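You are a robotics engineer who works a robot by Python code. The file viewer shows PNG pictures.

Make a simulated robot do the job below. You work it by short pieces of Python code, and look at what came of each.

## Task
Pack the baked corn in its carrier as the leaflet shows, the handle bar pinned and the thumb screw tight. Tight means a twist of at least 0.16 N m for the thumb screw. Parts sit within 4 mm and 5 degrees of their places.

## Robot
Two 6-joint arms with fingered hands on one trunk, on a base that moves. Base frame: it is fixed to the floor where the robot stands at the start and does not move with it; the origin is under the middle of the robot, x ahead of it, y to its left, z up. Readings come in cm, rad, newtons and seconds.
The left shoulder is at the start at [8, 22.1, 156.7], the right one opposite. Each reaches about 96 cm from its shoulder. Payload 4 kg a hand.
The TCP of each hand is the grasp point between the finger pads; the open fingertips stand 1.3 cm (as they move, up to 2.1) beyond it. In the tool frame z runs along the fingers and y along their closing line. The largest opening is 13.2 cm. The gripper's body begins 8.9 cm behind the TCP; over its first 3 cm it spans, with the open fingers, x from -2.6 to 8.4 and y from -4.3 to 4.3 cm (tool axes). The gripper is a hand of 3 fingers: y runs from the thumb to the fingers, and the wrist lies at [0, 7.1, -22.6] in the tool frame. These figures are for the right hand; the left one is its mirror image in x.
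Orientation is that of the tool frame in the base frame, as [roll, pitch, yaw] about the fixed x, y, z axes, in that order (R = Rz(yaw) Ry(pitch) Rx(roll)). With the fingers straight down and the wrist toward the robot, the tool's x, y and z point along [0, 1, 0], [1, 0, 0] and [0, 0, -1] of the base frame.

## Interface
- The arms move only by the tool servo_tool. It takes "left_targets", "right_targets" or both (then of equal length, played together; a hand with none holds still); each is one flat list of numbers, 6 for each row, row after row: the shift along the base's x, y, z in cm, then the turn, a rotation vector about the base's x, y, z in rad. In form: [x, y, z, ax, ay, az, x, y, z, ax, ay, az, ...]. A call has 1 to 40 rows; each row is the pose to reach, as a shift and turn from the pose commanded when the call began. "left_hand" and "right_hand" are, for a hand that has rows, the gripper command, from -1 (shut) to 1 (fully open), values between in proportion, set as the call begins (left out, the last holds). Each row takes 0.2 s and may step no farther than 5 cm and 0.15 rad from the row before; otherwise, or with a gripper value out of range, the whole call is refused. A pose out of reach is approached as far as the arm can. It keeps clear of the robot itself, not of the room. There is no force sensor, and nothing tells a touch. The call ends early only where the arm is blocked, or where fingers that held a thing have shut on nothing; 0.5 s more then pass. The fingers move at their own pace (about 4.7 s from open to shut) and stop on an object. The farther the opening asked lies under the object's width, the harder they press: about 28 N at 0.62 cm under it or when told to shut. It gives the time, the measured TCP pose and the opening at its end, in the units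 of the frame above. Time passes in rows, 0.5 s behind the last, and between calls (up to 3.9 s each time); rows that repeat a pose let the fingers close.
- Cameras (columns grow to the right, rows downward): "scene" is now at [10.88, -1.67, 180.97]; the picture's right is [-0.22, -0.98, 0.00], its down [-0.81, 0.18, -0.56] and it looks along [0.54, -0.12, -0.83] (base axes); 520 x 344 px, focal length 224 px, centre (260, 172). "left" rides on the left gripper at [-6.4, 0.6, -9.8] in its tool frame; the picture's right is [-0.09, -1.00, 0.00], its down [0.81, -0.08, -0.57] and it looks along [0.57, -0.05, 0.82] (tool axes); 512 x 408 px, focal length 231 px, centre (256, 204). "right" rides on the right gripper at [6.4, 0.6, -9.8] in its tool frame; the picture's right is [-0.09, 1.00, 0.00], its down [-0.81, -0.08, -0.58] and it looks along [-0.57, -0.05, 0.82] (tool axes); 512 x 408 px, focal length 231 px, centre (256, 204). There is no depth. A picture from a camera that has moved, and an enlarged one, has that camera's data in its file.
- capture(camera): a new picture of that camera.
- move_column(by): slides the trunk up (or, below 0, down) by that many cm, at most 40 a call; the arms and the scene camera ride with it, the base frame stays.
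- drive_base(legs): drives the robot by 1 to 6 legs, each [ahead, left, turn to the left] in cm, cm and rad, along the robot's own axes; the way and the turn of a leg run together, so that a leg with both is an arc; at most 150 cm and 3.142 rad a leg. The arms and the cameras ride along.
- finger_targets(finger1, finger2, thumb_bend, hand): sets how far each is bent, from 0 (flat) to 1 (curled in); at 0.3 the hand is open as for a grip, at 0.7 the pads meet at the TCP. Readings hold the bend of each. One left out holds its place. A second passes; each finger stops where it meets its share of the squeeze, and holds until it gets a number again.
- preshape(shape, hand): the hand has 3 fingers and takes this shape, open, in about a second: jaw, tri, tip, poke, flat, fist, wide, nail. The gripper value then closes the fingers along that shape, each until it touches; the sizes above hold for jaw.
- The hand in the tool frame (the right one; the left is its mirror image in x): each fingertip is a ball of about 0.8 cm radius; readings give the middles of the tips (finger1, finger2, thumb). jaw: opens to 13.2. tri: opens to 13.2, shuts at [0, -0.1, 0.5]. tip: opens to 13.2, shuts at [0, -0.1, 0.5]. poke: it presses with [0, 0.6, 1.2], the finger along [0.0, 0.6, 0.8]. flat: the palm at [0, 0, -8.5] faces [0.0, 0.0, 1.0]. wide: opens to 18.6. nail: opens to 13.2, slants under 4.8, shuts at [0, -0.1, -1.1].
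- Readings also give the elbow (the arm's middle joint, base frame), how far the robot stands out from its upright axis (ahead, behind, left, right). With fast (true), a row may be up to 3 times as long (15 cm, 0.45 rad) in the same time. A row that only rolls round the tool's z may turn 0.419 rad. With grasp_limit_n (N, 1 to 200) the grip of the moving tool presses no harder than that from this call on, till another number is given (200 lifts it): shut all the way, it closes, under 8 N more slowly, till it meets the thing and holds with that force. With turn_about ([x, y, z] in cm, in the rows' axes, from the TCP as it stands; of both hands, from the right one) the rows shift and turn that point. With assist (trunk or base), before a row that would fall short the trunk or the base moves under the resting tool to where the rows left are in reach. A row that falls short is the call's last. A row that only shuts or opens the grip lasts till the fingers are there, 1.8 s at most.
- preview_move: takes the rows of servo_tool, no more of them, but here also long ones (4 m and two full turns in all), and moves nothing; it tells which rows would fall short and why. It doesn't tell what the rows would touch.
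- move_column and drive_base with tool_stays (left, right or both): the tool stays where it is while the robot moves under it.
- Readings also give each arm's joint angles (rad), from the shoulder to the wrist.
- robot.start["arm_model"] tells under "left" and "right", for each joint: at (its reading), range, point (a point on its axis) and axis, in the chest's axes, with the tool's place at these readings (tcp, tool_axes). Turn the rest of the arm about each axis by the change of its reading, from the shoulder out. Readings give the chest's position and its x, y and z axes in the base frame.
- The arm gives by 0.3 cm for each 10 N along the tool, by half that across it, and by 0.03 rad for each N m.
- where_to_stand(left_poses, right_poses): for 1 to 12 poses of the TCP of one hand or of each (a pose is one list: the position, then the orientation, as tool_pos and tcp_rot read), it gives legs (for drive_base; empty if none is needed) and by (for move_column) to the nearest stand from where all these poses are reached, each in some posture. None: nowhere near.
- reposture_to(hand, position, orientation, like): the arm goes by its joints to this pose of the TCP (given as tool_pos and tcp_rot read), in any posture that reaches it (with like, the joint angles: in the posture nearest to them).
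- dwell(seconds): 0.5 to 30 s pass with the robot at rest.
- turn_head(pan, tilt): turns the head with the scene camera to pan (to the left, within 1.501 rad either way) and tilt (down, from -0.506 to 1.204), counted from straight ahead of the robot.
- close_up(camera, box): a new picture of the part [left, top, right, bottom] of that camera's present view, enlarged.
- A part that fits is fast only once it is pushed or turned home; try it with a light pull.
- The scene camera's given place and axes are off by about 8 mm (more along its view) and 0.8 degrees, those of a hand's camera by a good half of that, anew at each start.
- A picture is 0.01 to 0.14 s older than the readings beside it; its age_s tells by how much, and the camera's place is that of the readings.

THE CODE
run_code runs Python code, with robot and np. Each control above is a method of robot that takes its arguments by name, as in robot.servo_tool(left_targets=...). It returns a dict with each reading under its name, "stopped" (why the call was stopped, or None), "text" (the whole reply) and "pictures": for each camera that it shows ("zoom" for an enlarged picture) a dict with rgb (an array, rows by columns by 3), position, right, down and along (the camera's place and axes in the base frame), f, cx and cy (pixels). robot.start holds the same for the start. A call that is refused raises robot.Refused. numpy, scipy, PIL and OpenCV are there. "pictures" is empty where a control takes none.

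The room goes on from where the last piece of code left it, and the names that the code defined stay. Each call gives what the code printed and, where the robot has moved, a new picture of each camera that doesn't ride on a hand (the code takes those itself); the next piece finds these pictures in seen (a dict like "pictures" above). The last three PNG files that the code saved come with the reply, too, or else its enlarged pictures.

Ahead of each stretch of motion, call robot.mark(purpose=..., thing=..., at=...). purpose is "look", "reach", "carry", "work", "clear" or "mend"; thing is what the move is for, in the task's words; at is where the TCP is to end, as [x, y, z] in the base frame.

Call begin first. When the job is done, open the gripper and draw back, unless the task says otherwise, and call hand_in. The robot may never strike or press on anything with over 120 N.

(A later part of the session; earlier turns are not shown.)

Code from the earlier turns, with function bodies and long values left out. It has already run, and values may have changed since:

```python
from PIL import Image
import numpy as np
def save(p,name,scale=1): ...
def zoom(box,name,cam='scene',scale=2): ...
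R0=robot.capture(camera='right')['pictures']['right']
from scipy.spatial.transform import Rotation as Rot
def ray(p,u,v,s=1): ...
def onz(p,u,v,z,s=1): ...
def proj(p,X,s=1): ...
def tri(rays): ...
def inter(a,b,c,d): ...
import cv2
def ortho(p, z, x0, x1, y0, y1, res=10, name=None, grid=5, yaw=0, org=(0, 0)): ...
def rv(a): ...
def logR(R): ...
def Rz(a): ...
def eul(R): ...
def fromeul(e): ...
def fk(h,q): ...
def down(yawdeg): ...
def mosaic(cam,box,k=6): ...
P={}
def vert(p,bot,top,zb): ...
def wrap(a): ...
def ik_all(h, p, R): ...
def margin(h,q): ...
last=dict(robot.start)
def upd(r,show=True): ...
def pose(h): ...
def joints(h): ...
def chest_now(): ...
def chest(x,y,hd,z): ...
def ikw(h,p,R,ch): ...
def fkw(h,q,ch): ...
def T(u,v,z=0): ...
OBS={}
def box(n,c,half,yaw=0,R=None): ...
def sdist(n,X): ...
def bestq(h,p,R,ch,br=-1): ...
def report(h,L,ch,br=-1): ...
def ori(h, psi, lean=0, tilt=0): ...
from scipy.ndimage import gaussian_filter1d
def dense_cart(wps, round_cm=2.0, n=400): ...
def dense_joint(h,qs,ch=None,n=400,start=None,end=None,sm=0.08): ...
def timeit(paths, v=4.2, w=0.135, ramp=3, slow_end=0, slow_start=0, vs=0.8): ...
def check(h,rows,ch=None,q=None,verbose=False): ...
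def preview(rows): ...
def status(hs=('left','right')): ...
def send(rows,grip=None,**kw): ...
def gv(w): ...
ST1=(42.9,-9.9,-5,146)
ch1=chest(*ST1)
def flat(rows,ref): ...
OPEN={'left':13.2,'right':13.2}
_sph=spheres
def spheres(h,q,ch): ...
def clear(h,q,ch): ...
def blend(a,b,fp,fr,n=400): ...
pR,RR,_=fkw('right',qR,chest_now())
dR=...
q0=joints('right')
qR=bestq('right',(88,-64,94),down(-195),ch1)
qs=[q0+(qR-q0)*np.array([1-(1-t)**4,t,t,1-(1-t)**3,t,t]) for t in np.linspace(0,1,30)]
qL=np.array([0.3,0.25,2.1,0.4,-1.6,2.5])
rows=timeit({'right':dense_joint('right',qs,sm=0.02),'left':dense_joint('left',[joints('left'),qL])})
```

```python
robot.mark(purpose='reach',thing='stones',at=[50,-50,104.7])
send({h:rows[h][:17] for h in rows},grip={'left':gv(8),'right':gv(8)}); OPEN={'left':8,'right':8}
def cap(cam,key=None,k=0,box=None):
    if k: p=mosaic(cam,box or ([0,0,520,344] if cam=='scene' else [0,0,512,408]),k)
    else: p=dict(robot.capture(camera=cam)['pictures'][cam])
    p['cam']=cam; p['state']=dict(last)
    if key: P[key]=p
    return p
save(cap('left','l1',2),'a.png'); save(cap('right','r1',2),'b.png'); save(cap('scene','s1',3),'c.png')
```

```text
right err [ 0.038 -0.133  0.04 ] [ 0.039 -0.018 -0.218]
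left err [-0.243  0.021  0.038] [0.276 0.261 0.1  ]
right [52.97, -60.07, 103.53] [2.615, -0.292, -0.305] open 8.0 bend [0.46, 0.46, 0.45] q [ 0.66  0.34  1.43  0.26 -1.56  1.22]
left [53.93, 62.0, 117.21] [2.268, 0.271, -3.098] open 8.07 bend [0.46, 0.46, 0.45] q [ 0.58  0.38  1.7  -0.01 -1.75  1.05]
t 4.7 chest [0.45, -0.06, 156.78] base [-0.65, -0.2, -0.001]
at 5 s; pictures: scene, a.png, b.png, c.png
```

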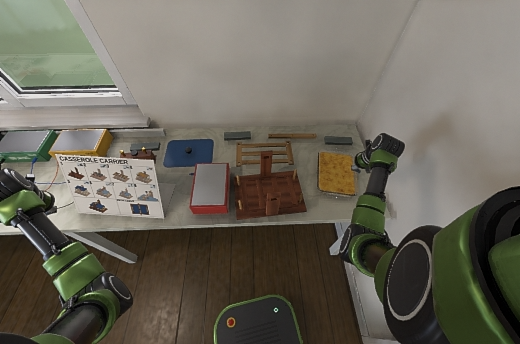

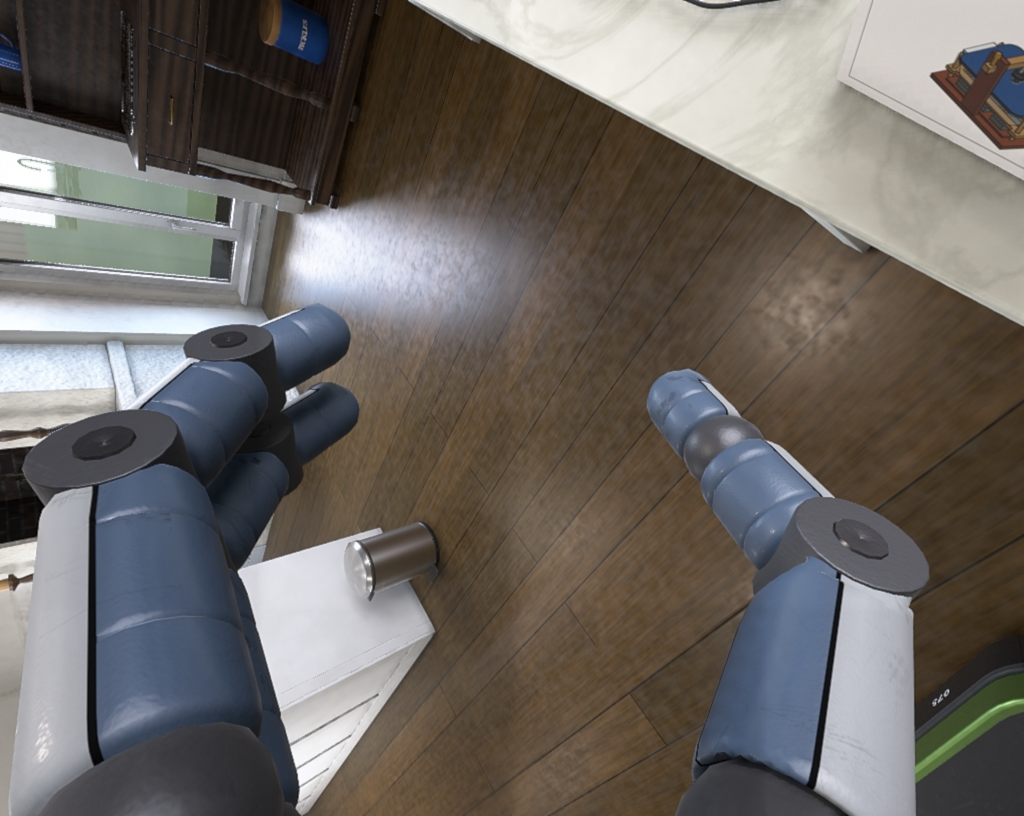

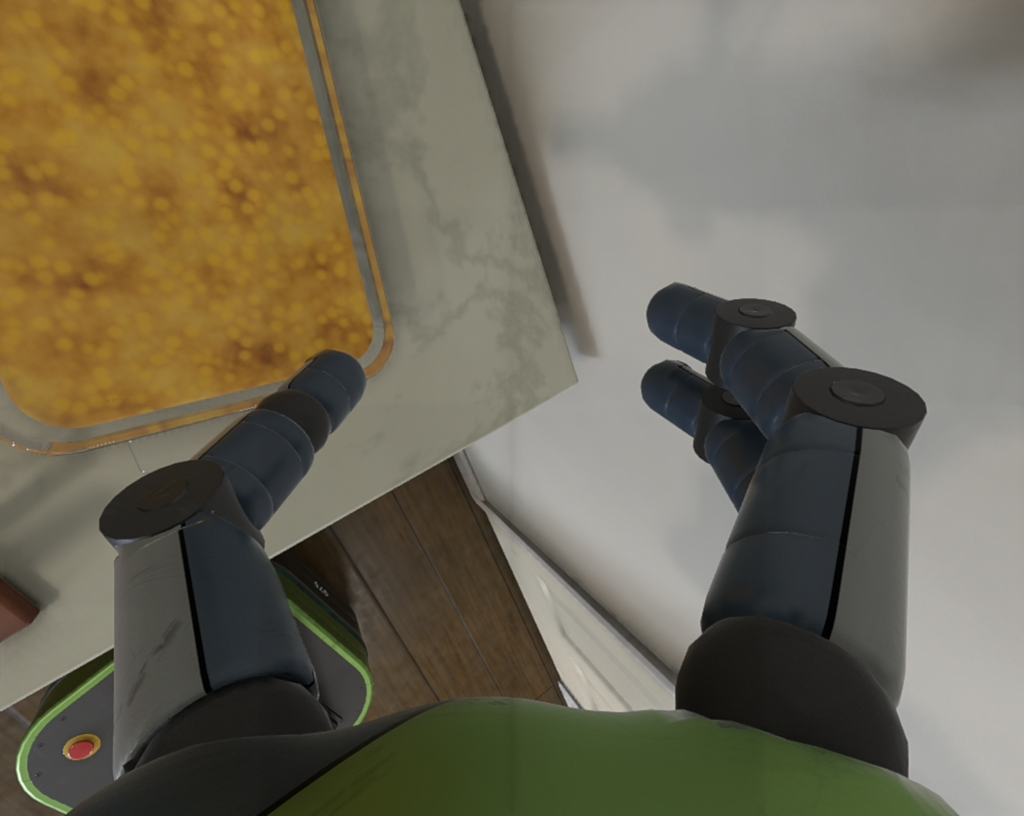

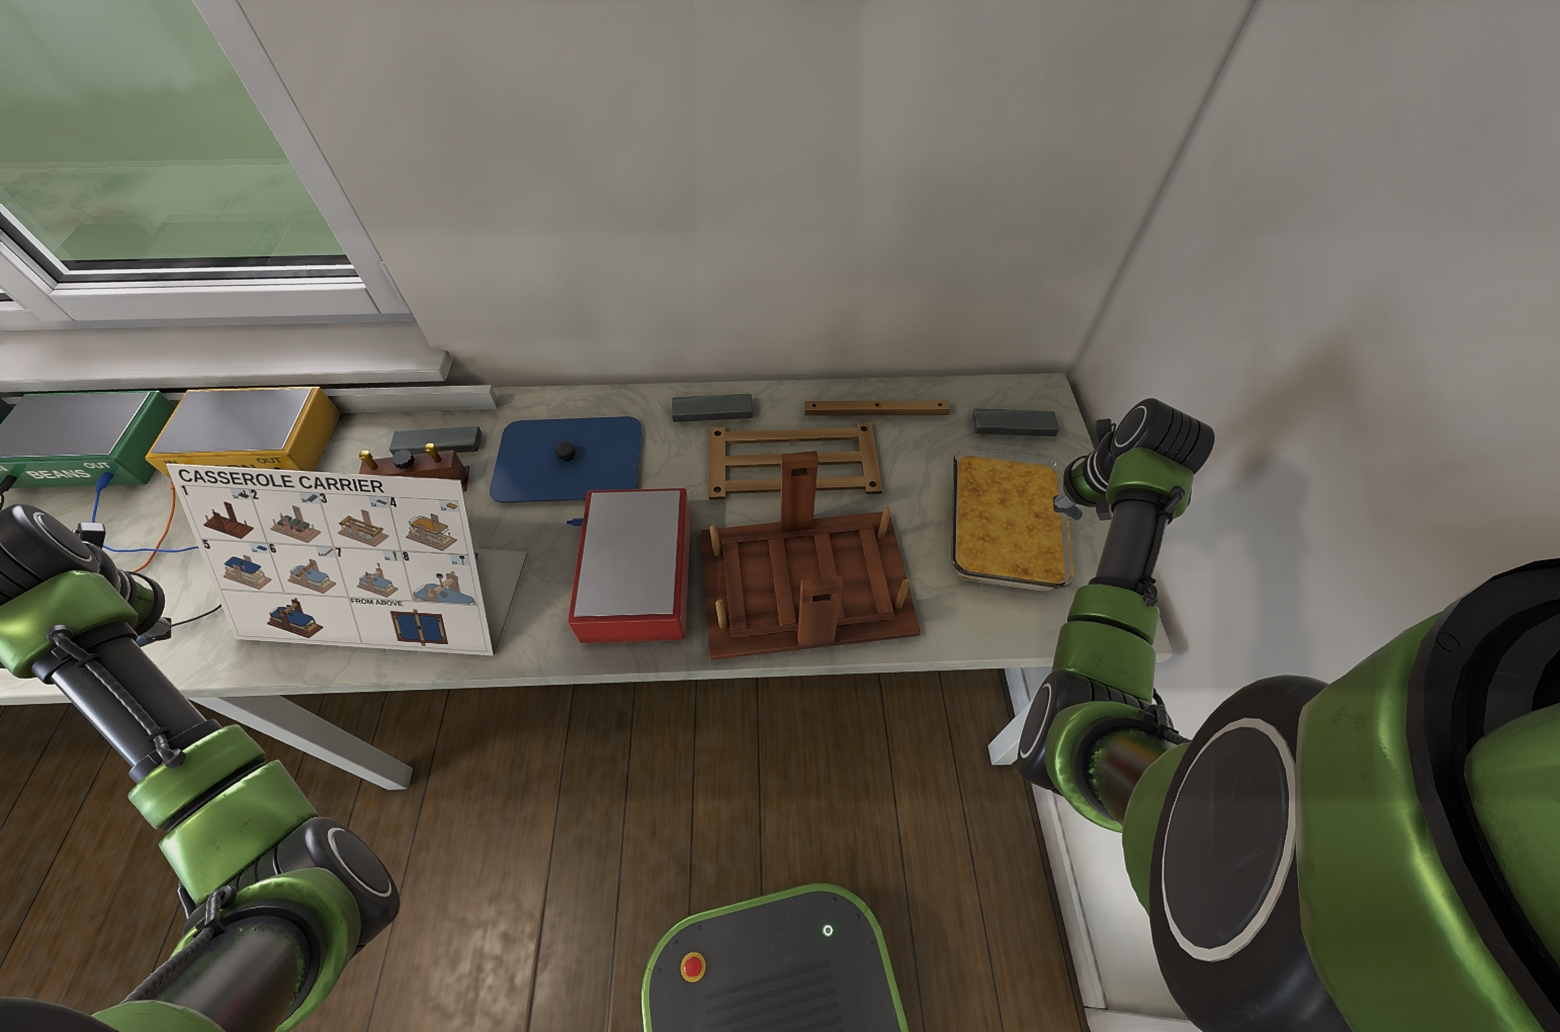

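```python
def onplane(p,u,v,X0,n,s=1):
    o,d=ray(p,u,v,s); return o+d*((np.asarray(X0)-o)@n)/(d@n)
p,R=pose('right')
for n,uv,x in (('k1',(856,392),2.25),('k2',(756,311),2.1),('tip1',(677,313),1.2),('tip2',(667,386),-1.2),('tk1',(163,494),1.1),('tk2',(291,425),0),('ttip',(335,380),0)): print(n,R.T@(onplane(P['r1'],*uv,p+R[:,0]*x,R[:,0])-p))
print(last['right_fingertips'])
p0=np.array(robot.start['right_tool_pos']);R_=fromeul(robot.start['right_tcp_rot'])
for n,uv,x in (('k1',(855,392),2.25),('k2',(817,310),2.1),('tip1',(779,302),1.2)): print(n,R_.T@(onplane(R0,*uv,p0+R_[:,0]*x,R_[:,0],2)-p0))
print(tri([ray(P['r1'],577,381),ray(R0,508,288,2)]),tri([ray(P['r1'],577,381),ray(P['s1'],1170,652)]))
print(tri([ray(P['l1'],838,80),ray(P['s0'],209,588)]))
z=cap('right','r1z',5,[0,130,230,290])
def enh(p,name,box=None,scale=1,lo=None,hi=None):
    a=p['rgb'] if box is None else p['rgb'][box[1]:box[3],box[0]:box[2]]
    a=a.astype(float); lo=np.percentile(a,0.5) if lo is None else lo; hi=np.percentile(a,99.7) if hi is None else hi
    save({'rgb':((a-lo)/(hi-lo)*255).clip(0,255)},name,scale)
enh(z,'a.png',lo=70,hi=160)
```

```text
k1 [ 2.25   4.98  -4.471]
k2 [ 2.1    4.971 -1.265]
tip1 [1.2   4.121 0.877]
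tip2 [-1.2    4.2    1.216]
tk1 [ 1.1   -6.051 -4.362]
tk2 [-0.    -5.553 -1.026]
ttip [ 0.    -5.105  0.992]
[[1.14, 4.75, 0.41], [-1.23, 4.82, 0.44], [0.0, -4.85, 0.54]]
k1 [ 2.25   5.402 -4.131]
k2 [ 2.1    6.538 -0.984]
tip1 [1.2   7.13  1.509]
(array([ 37.697, -73.752,  77.891]), [np.float64(0.005674805120936656), np.float64(0.005674805120931143)]) (array([ 38.116, -73.149,  78.288]), [np.float64(0.3919142121760286), np.float64(0.39191421217601086)])
(array([73.174, 73.666, 79.581]), [np.float64(0.29222340102122074), np.float64(0.2922234010212246)])
at 5 s; pictures: a.png
```

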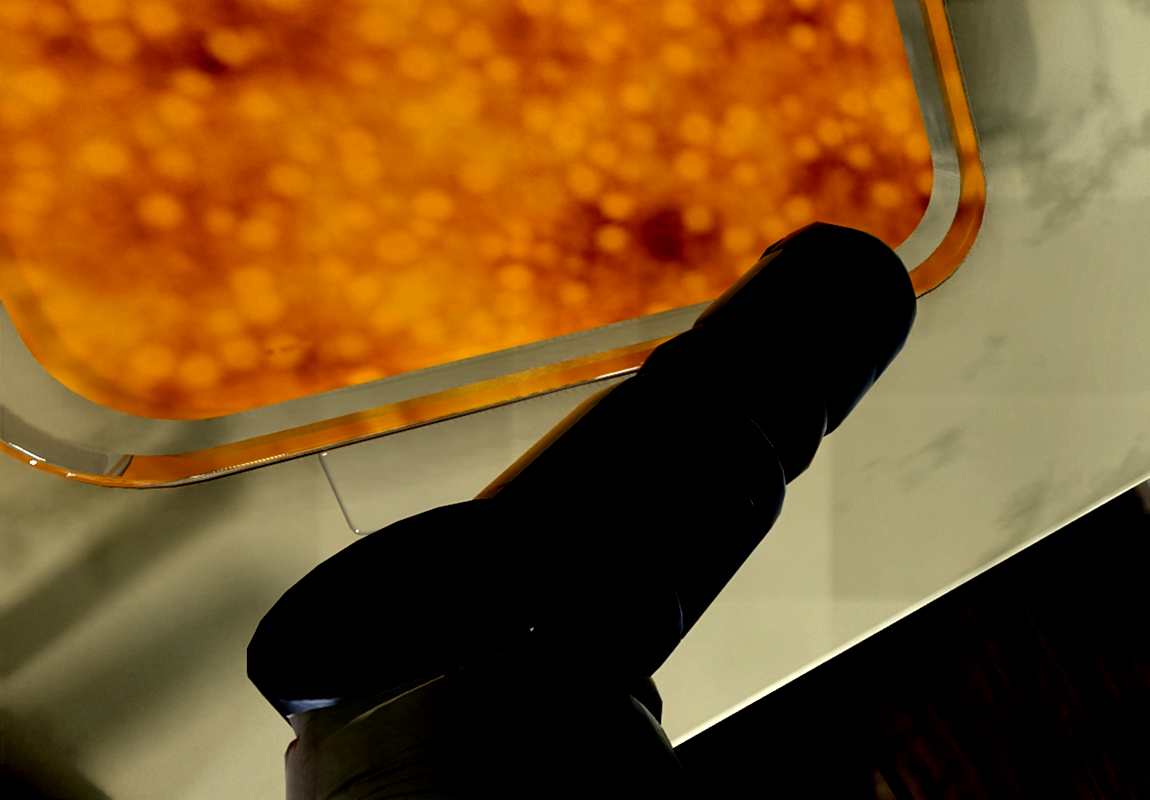

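```python
send({h:rows[h][17:] for h in rows})
cap('left','l2',3); cap('right','r2',3); cap('scene','s2',6,[45,115,390,235])
def drive(x,y,hd,**kw):
    X,Y,H=last['robot x, y, heading']; dh=np.radians(hd)-H
    off=Rz(-H)@(np.array(last['chest position'])-[X,Y,0]); off[2]=0
    tg=np.array([x,y,0])-Rz(np.radians(hd))@off
    d=Rz(-H-dh/2)@(tg-[X,Y,0])/np.sinc(dh/2/np.pi)
    r=upd(robot.drive_base(legs=[[float(d[0]),float(d[1]),float(dh)]],**kw)); status(); return r
def column(z,**kw):
    r=upd(robot.move_column(by=float(z-last['chest position'][2]),**kw)); status(); return r
save(P['l2'],'a.png',2/3); save(P['r2'],'b.png')
```

```text
right err [-0.075  0.209  0.086] [ 0.113 -0.025  0.133]
left err [ 0.119 -0.177  0.007] [0.11  0.116 0.033]
right [49.96, -49.75, 104.77] [-3.139, 0.002, -1.743] open 8.0 bend [0.46, 0.46, 0.45] q [ 0.65  0.16  1.72  0.32 -1.26  2.66]
left [56.77, 33.33, 121.52] [-3.03, 0.189, -2.002] open 8.07 bend [0.46, 0.46, 0.45] q [ 0.3   0.25  2.11  0.39 -1.61  2.5 ]
t 7.7 chest [0.43, -0.11, 156.73] base [-0.65, -0.2, -0.001]
at 8 s; pictures: scene, a.png, b.png
```

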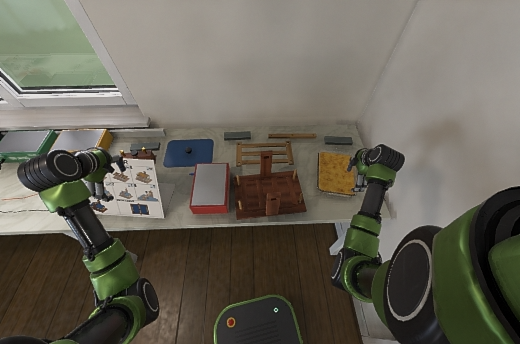

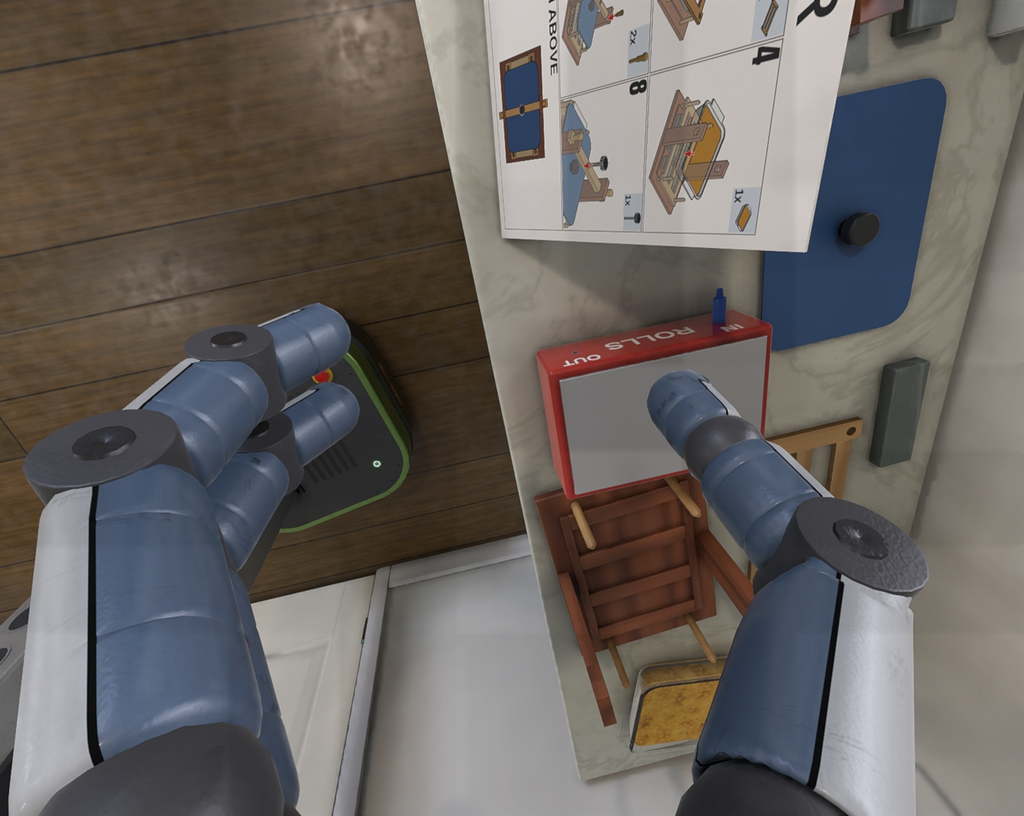

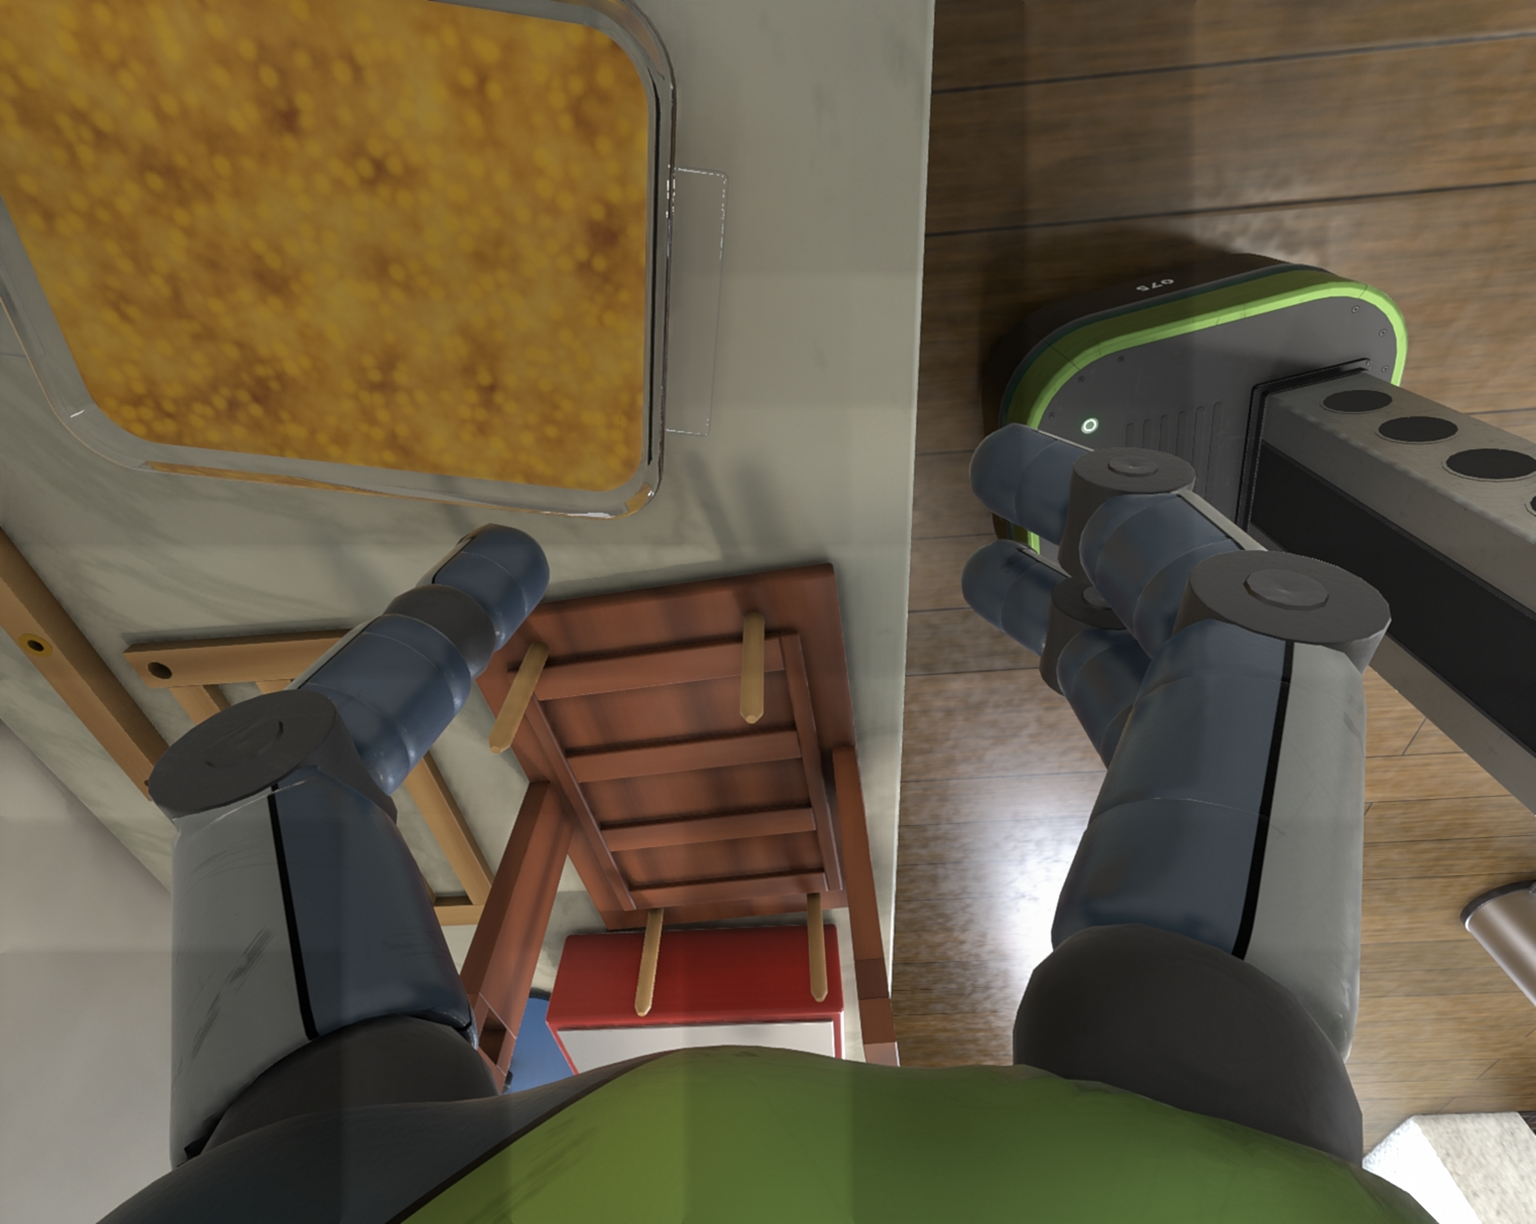

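```python
cap('right','r2z',6,[0,0,320,370]); cap('left','l2z',6,[230,0,512,400])
print(tri([ray(P['l2'],806,252,2/3),ray(P['s0'],654,269)]))
print(onz(P['r2'],1268,395,33),onz(P['r2'],1370,376,33))
robot.mark(purpose='reach',thing='stone at the right',at=[88,-64,104.7])
r=drive(*ST1[:3]); print(r['text'])
r=upd(robot.turn_head(pan=-0.15,tilt=1.2))
save(cap('right','r3',3),'a.png',2/3); save(cap('left','l3',3),'b.png',2/3)
```

```text
(array([ 74.487,  28.546, 107.362]), [np.float64(0.09349449898084615), np.float64(0.09349449898082658)])
[ -1.673 -14.992  33.   ] [-12.773 -14.274  33.   ]
left [102.12, 18.57, 121.66] [-3.025, 0.191, -2.088] open 8.07 bend [0.46, 0.46, 0.45] q [ 0.3   0.25  2.11  0.4  -1.6   2.5 ]
right [88.15, -63.63, 104.87] [-3.14, 0.003, -1.831] open 8.0 bend [0.46, 0.46, 0.45] q [ 0.65  0.16  1.72  0.32 -1.26  2.66]
t 10.9 chest [43.1, -9.7, 156.7] base [42.65, -9.93, -0.086]
time_s: 10.9
left_tool_pos: [102.12, 18.57, 121.66]
left_tcp_rot: [-3.025, 0.191, -2.088]
left_opening: 8.07
left_shape: jaw
left_bend: [0.46, 0.46, 0.45]
left_fingertips: [[-1.2, 4.77, 0.52], [1.23, 4.81, 0.53], [-0.03, -4.93, 0.41]]
left_joint angles: [0.298, 0.248, 0.0, 2.11, 0.398, -1.604, 2.503]
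left_elbow: [65.47, 14.1, 121.36]
right_tool_pos: [88.15, -63.63, 104.87]
right_tcp_rot: [-3.14, 0.003, -1.831]
right_opening: 8.0
right_shape: jaw
right_bend: [0.46, 0.46, 0.45]
right_fingertips: [[1.14, 4.75, 0.41], [-1.23, 4.82, 0.44], [0.0, -4.85, 0.54]]
right_joint angles: [0.654, 0.164, 0.0, 1.723, 0.323, -1.26, 2.66]
right_elbow: [56.24, -39.16, 119.94]
trunk travel left (down, up): [-82.0, 2.0]
robot x, y, heading: [42.65, -9.93, -0.086]
stands out: [62.9, 29.0, 40.7, 58.6]
chest position: [43.1, -9.7, 156.7]
chest axes: [[0.9962, -0.0873, -0.0007], [0.0873, 0.9962, 0.0], [0.0007, -0.0001, 1.0]]
head pan, tilt: [-0.222, 0.979]
at 12 s; pictures: scene, a.png, b.png
```

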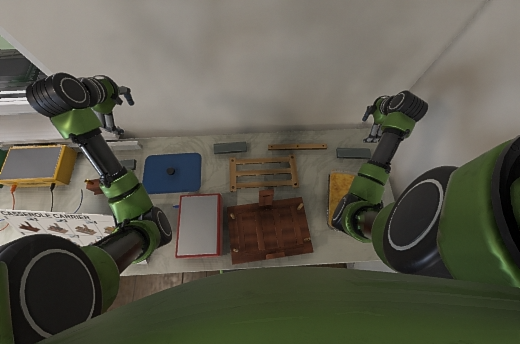

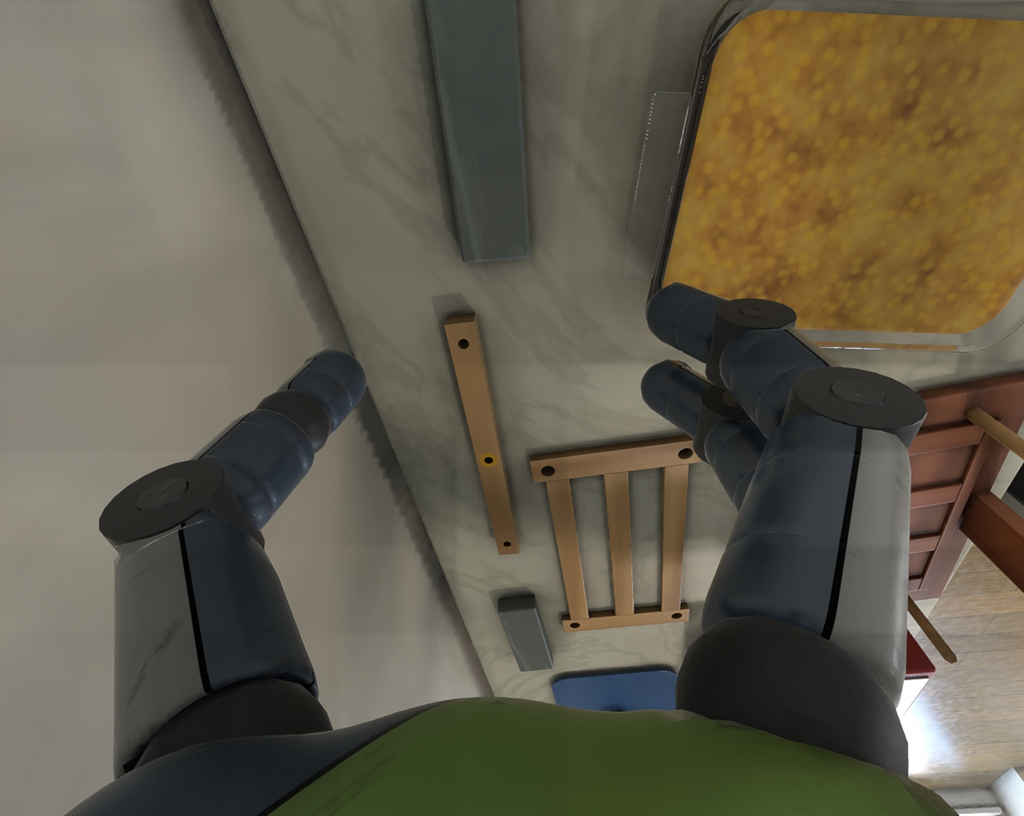

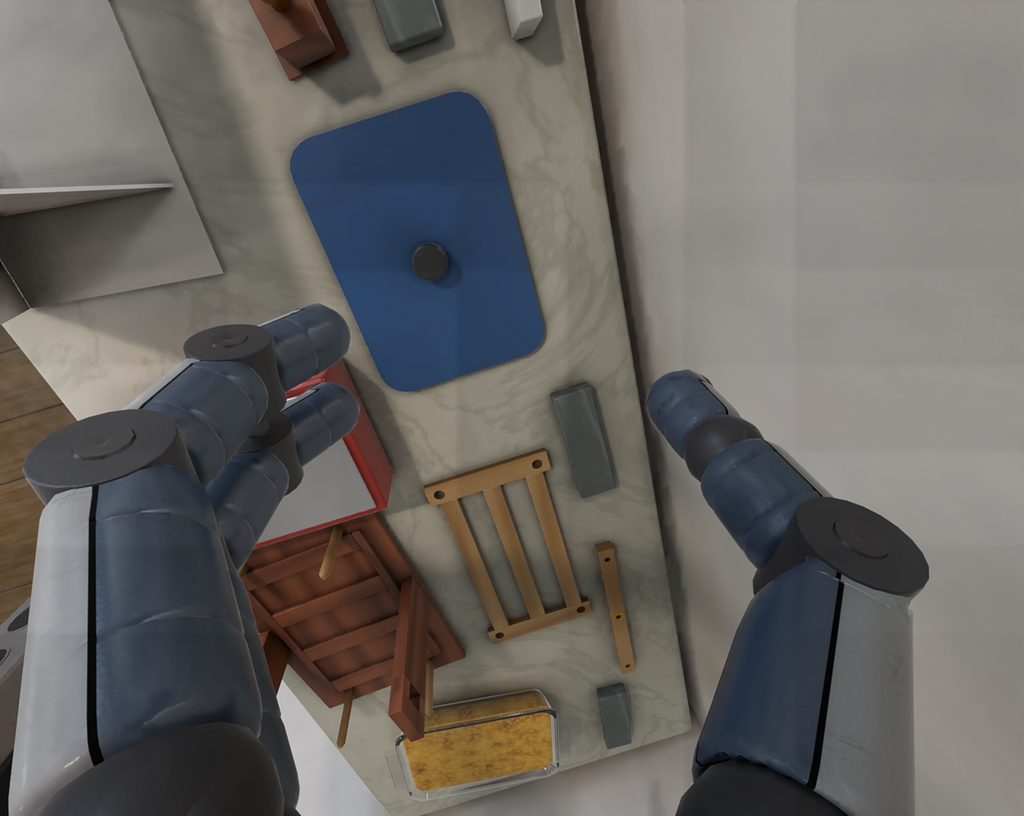

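```python
cap('scene','s3',6,[130,128,380,275]); cap('right','r3z',6,[170,0,512,360]); cap('left','l3z',6,[110,0,360,408])
save(P['s3'],'a.png'); save(P['l3z'],'b.png',0.5); save(P['r2z'],'c.png',0.5)
```

```text
at 12 s; pictures: a.png, b.png, c.png
```

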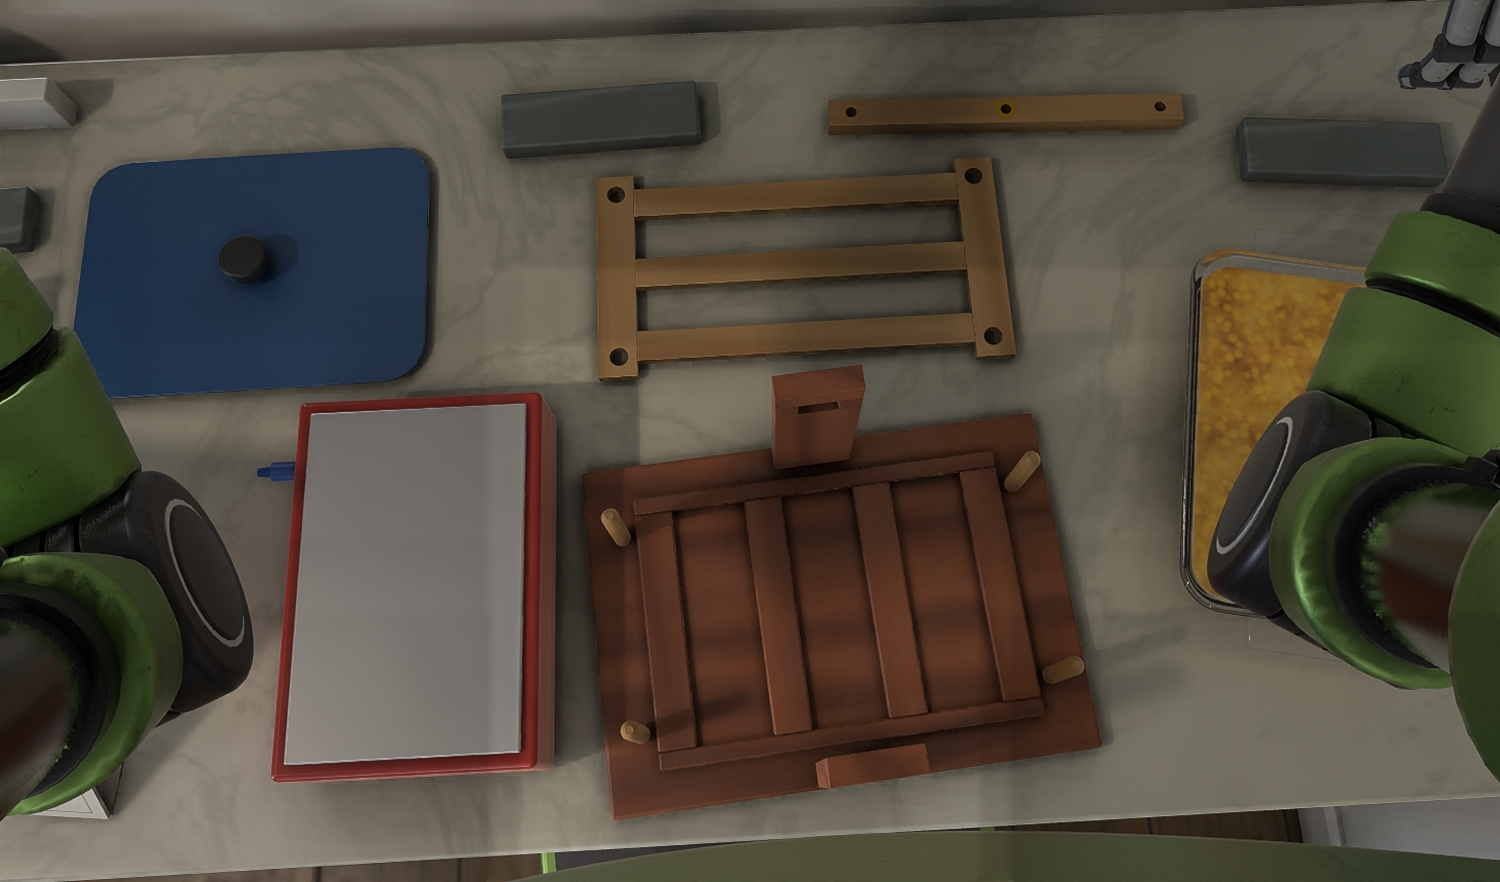

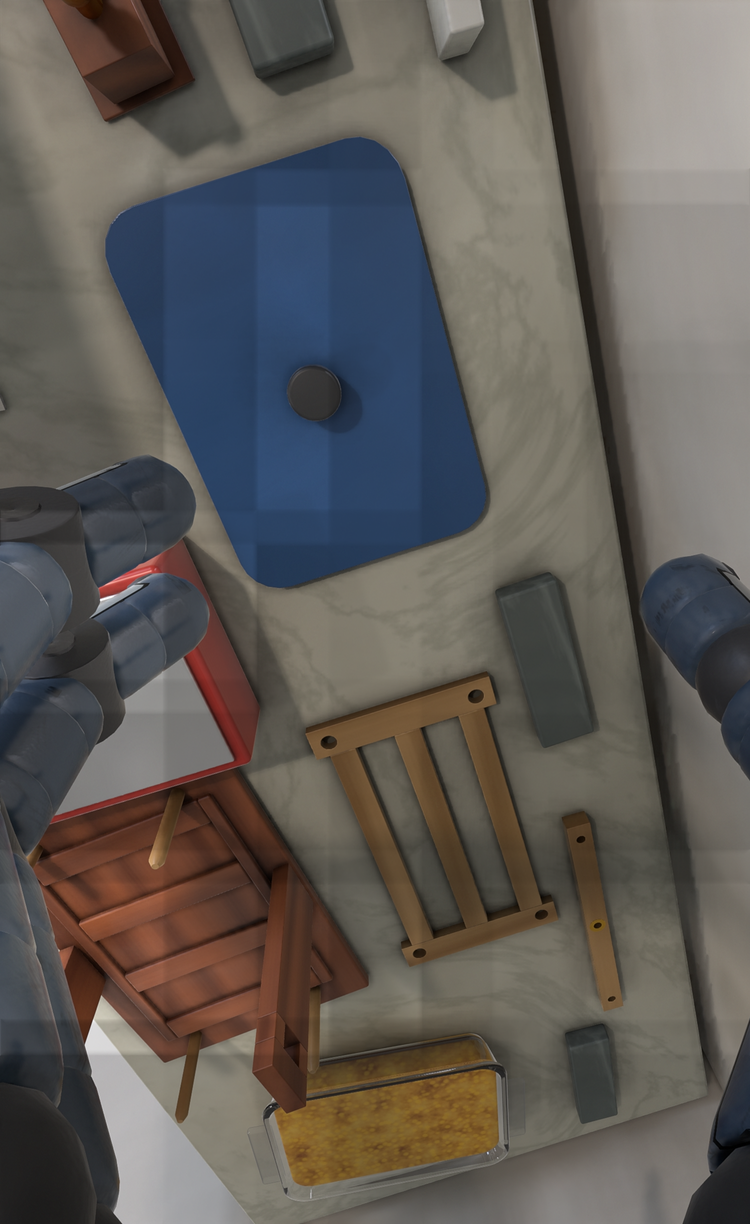

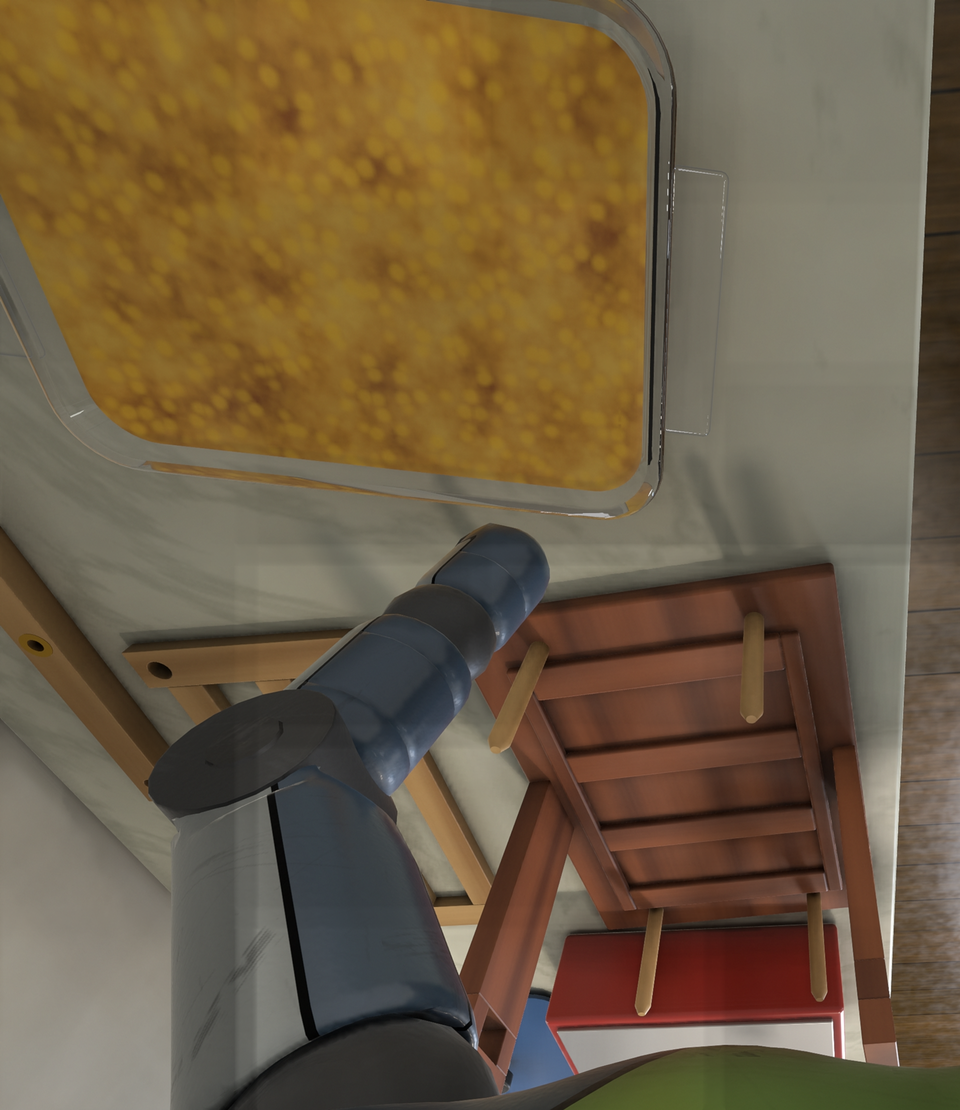

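```python
from scipy.optimize import least_squares
from scipy.sparse import lil_matrix
R0['cam']='right'; R0['state']=dict(robot.start); P['r0']=R0
P['s0']['state']=dict(robot.start)
CAL={c:np.zeros(6) for c in('scene','left','right')}; VP={}
def camR(p):
    U,_,Vt=np.linalg.svd(np.array([p['right'],p['down'],p['along']]).T); return U@Vt
def cc(k,cal=None,vp=None):
    p=P[k] if isinstance(k,str) else k
    c=CAL[p['cam']] if cal is None else cal; R=camR(p); pos=np.array(p['position'])+R@c[:3]; R=R@rv(c[3:6])
    v=vp if vp is not None else (VP.get(k) if isinstance(k,str) else None)
    if v is not None: pos=pos+v[:3]; R=rv(v[3:])@R
    q=dict(p); q.update(position=pos,right=R[:,0],down=R[:,1],along=R[:,2]); return q
OB={}  # point -> {view:(u,v)}
def add(view,s=1,**pts):
    for n,uv in pts.items(): OB.setdefault(n,{})[view]=np.array(uv,float)/s
def blob(view,uv,r):
    a=P[view]['rgb']; x0,y0=int(uv[0]-r),int(uv[1]-r); c=a[y0:y0+2*r,x0:x0+2*r].astype(np.float32)[...,0]
    c=cv2.resize(c,None,fx=4,fy=4,interpolation=cv2.INTER_CUBIC); n=c.shape[0]
    mid=c[n//2-n//8:n//2+n//8,n//2-n//8:n//2+n//8]; th=0.35*np.percentile(mid,20)+0.65*np.median(c)
    m=(c<th).astype(np.uint8); cs,_=cv2.findContours(m,cv2.RETR_LIST,cv2.CHAIN_APPROX_NONE)
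    cs=[cv2.convexHull(k) for k in cs if len(k)>20]; k=max(cs,key=lambda k:cv2.pointPolygonTest(k,(n/2,n/2),True)-1000*(cv2.contourArea(k)>0.7*n*n))
    M=cv2.moments(k); return np.array([x0+(M['m10']/M['m00']+0.5)/4,y0+(M['m01']/M['m00']+0.5)/4])
add('s3',hFL=(618.5,357),hBL=(616,194.5),hBR=(973,175.5),hFR=(993,336),bL=(850.5,112),bM=(1005.5,108.5),bR=(1159.5,106))
add('s0',hFL=(1164,289),hBL=(1165.5,176.5),hBR=(1459,167),hFR=(1475.5,278),bL=(1358.5,120.5),bM=(1484.5,119.5),bR=(1610.5,119.5))
add('l3z',0.5,hFL=(328.5,742),hBL=(475,695.5),hBR=(541,914),hFR=(419,953),bL=(581,839),bM=(598,925),bR=(611.5,998.5))
f=lambda u,v:((u/2-170)*6,v*3)
add('r3z',hFL=f(677,616),hBL=f(574.5,625),hBR=f(547.5,471),hFR=f(685.5,453.5),bL=f(507,544),bM=f(488.5,460.5),bR=f(463.5,343.5))
add('r2z',0.5,hBR=(159,670),bM=(35.5,645))
add('l2z',hBL=((851/2-230)*6,431*3))
for n in OB:
    for v in OB[n]:
        r={'s3':14,'s0':11,'l3z':22,'r3z':32,'r2z':36,'l2z':22}[v]
        new=blob(v,OB[n][v],r)
        if np.linalg.norm(new-OB[n][v])<3: OB[n][v]=new
        else: print('keep',n,v,new-OB[n][v])
def sheet(items,name,r=24,z=4,cols=7):
    tiles=[]
    for v,n,uv in items:
        M=np.array([[z,0,(r-uv[0]+0.5)*z-0.5],[0,z,(r-uv[1]+0.5)*z-0.5]]); t=cv2.warpAffine(P[v]['rgb'],M,(int(2*r*z),)*2,flags=cv2.INTER_CUBIC)
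        t=(t.astype(float)*min(2.5,230/max(1,np.percentile(t,99)))).clip(0,255).astype(np.uint8)
        c=int(r*z); cv2.drawMarker(t,(c,c),(0,255,255),cv2.MARKER_CROSS,11,1); cv2.putText(t,v+' '+n,(2,12),0,0.42,(255,255,0),1); t[-1]=0;t[:,-1]=0; tiles.append(t)
    while len(tiles)%cols: tiles.append(tiles[0]*0)
    Image.fromarray(np.vstack([np.hstack(tiles[i:i+cols]) for i in range(0,len(tiles),cols)])).save(name)
sheet([(v,n,OB[n][v]) for n in OB for v in OB[n]],'a.png',r=30,z=3)
def patch(p,X,half,res=15):
    g=np.arange(-half*res,half*res+1)/res; A,B=np.meshgrid(g,g,indexing='ij')
    uv=(proj(p,np.stack([X[0]+A,X[1]+B,A*0+X[2]],-1))-0.5).astype(np.float32); H,W=p['rgb'].shape[:2]
    if uv.min()<0 or uv[...,0].max()>W-1 or uv[...,1].max()>H-1 or (np.array(X)-p['position'])@p['along']<0: return None
    im=np.log(cv2.remap(p['rgb'],uv[...,0],uv[...,1],cv2.INTER_CUBIC).astype(np.float32)[...,:2].mean(-1)+5)
    return cv2.GaussianBlur(im,(0,0),1.2)-cv2.GaussianBlur(im,(0,0),9)
def match(name,X,ref,views,half=1.4,srch=1.2,thr=0.8,res=15):
    t=patch(cc(ref),X,half,res)
    if t is None: return
    got={}
    for v in views:
        p=cc(v); im=patch(p,X,half+srch,res)
        if im is None: continue
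        c=cv2.matchTemplate(im,t,cv2.TM_CCOEFF_NORMED); i,j=np.unravel_index(c.argmax(),c.shape)
        if c[i,j]<thr or min(i,j)==0 or max(i,j)==c.shape[0]-1: continue
        di=0.5*(c[i-1,j]-c[i+1,j])/(c[i-1,j]-2*c[i,j]+c[i+1,j]); dj=0.5*(c[i,j-1]-c[i,j+1])/(c[i,j-1]-2*c[i,j]+c[i,j+1]); m=(c.shape[0]-1)/2
        got[v]=proj(p,np.array(X)+[(i+di-m)/res,(j+dj-m)/res,0])
    if got:
        OB.setdefault(name,{}).update(got); OB[name].setdefault(ref,proj(cc(ref),X)); REF[name]=ref
REF={}
for i,a in enumerate(np.arange(-10.5,11,3)):
    for j,b in enumerate(np.arange(-6.9,7,2.76)):
        X=np.array([66,-56,82.3])+Rz(np.radians(-22))@[a,b,0]
        match('food%d_%d'%(i,j),X,'s0',['r0','r1','r2z','r3z','s3'],thr=0.72)
from collections import Counter
print(Counter(v for n in OB for v in OB[n]))
PT={}
def ba(fix=(),sp=0.05,sr=0.0015,show=True):
    names=[n for n in OB if len(OB[n])>1]; views=sorted({v for n in names for v in OB[n]}); cams=['scene','left','right']
    X0=np.array([tri([ray(cc(v),*uv) for v,uv in OB[n].items()])[0] for n in names])
    x0=np.r_[np.concatenate([CAL[c] for c in cams]),np.concatenate([VP.get(v,np.zeros(6)) for v in views]),X0.ravel()]
    o=18+6*len(views); idx={v:[i for i,n in enumerate(names) if v in OB[n]] for v in views}; UV={v:np.array([OB[names[i]][v] for i in idx[v]]) for v in views}
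    def res(x,split=False):
        X=x[o:].reshape(-1,3); r=[]
        for k,v in enumerate(views):
            ci=cams.index(P[v]['cam']); r.append(((proj(cc(v,x[6*ci:6*ci+6],x[18+6*k:24+6*k]),X[idx[v]])-UV[v])/(0.3+0.6*P[v]['f']/1380)).ravel())
        if split: return r
        r.append(x[:18]/np.array([.7,.7,1,.012,.012,.012]+[.4,.4,.6,.007,.007,.007]*2)*0.7); r.append(x[18:o]/np.tile([sp]*3+[sr]*3,len(views)))
        r0=np.concatenate(r[:-2]); r0=np.sign(r0)*np.sqrt(2*4*(np.sqrt(1+r0**2/4)-1))
        return np.r_[r0,r[-2],r[-1]]
    s=least_squares(res,x0,x_scale='jac',max_nfev=25); x=s.x; sd=np.sqrt(np.diag(np.linalg.inv(s.jac.T@s.jac)))
    for i,c in enumerate(cams): CAL[c]=x[6*i:6*i+6]; print(c,CAL[c][:3],np.degrees(CAL[c][3:]),'sd',sd[6*i:6*i+3],np.degrees(sd[6*i+3:6*i+6]))
    for k,(v,r) in enumerate(zip(views,res(x,True))):
        VP[v]=x[18+6*k:24+6*k]
        if show: print(v,len(r)//2,'rms %.2f max %.1f %s'%(np.sqrt((r**2).mean()),np.abs(r).max(),names[idx[v][np.abs(r).argmax()//2]]),VP[v][:3],np.degrees(VP[v][3:]))
    for i,n in enumerate(names): PT[n]=x[o+3*i:o+3*i+3]
ba()
for n in PT:
    if not n.startswith('food'): print(n,PT[n])
F=np.array([PT[n] for n in PT if n.startswith('food')]); print(F[:,2].mean(),F[:,2].std())
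```

```text
Counter({'s0': 47, 'r2z': 34, 'r3z': 33, 'r1': 17, 's3': 15, 'l3z': 7, 'l2z': 1})
scene [ 0.251 -0.732  0.253] [0.153 0.218 0.187] sd [0.424 0.372 0.508] [0.189 0.221 0.158]
left [ 0.405 -0.384 -0.429] [0.097 0.222 0.398] sd [0.326 0.351 0.457] [0.24  0.199 0.143]
right [ 0.122  0.246 -0.767] [0.12  0.064 0.044] sd [0.197 0.292 0.301] [0.201 0.109 0.121]
l2z 1 rms 0.06 max 0.1 hBL [-0.003  0.002 -0.005] [ 0.018  0.019 -0.003]
l3z 7 rms 0.12 max 0.3 hFR [ 0.007 -0.001  0.005] [-0.021 -0.026 -0.002]
r1 17 rms 0.14 max 0.4 food3_2 [-0.004  0.004 -0.002] [ 0.004  0.004 -0.   ]
r2z 34 rms 0.12 max 0.4 food7_4 [ 0.007 -0.021  0.008] [-0.021 -0.029 -0.064]
r3z 33 rms 0.14 max 0.7 food7_4 [-0.009  0.017 -0.005] [0.017 0.034 0.062]
s0 47 rms 0.12 max 0.5 food7_4 [-0.005  0.001 -0.005] [ 0.015  0.037 -0.016]
s3 15 rms 0.15 max 0.4 food7_4 [ 0.008 -0.002  0.004] [-0.014 -0.038  0.015]
hFL [85.618 -7.519 80.74 ]
hBL [99.033 -9.974 80.757]
hBR [ 93.83  -38.406  80.667]
hFR [ 80.41  -35.961  80.665]
bL [101.365 -30.111  81.51 ]
bM [ 98.623 -42.512  81.512]
bR [ 95.869 -54.893  81.431]
83.710327524951 0.021437500520587974
at 12 s; pictures: a.png
```

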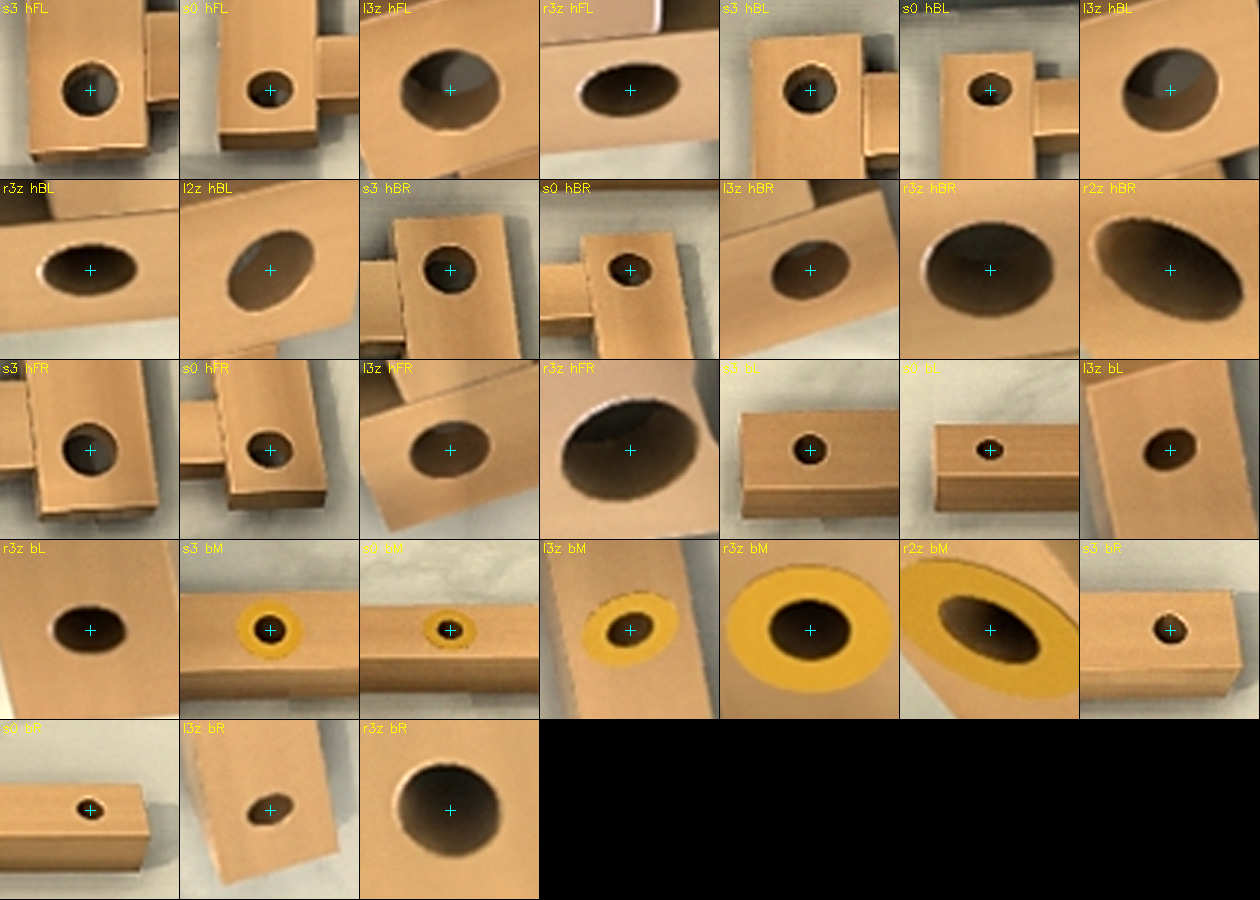

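```python
cap('right','r3t',6,[135,135,375,215]); cap('left','l3t',6,[125,145,375,230])
def tips_w(st,h):
    p=np.array(st[h+'_tool_pos']);R=fromeul(st[h+'_tcp_rot']); return p+np.array(st[h+'_fingertips'])@R.T
def ballpts(p,X,r=0.8,n=60):
    d=X-p['position'];L=np.linalg.norm(d);d=d/L;a=np.cross(d,p['right']);a/=np.linalg.norm(a);b=np.cross(d,a);s_=r/L;t=np.linspace(0,2*np.pi,n)
    return proj(p,p['position']+np.sqrt(1-s_*s_)*d+s_*(np.outer(np.cos(t),a)+np.outer(np.sin(t),b)))
ims=[]
for v,h in (('r3t','right'),('l3t','left')):
    im=P[v]['rgb'].copy()
    for p,col in ((P[v],(255,0,0)),(cc(v),(0,255,0))):
        for X in tips_w(last,h): cv2.polylines(im,[np.int32((ballpts(p,X)-0.5)*16)],True,col,1,cv2.LINE_AA,4)
    ims.append(im); p,R=pose(h); print(R.T@(P[v]['position']-p),R.T@camR(P[v]))
Image.fromarray(ims[0]).save('a.png');Image.fromarray(ims[1]).save('b.png')
```

```text
[ 6.372  0.553 -9.886] [[-0.096 -0.813 -0.574]
 [ 0.995 -0.076 -0.059]
 [ 0.004 -0.577  0.817]]
[-6.544  0.524 -9.706] [[-0.091  0.815  0.573]
 [-0.996 -0.075 -0.052]
 [ 0.001 -0.575  0.818]]
at 12 s; pictures: a.png, b.png
```

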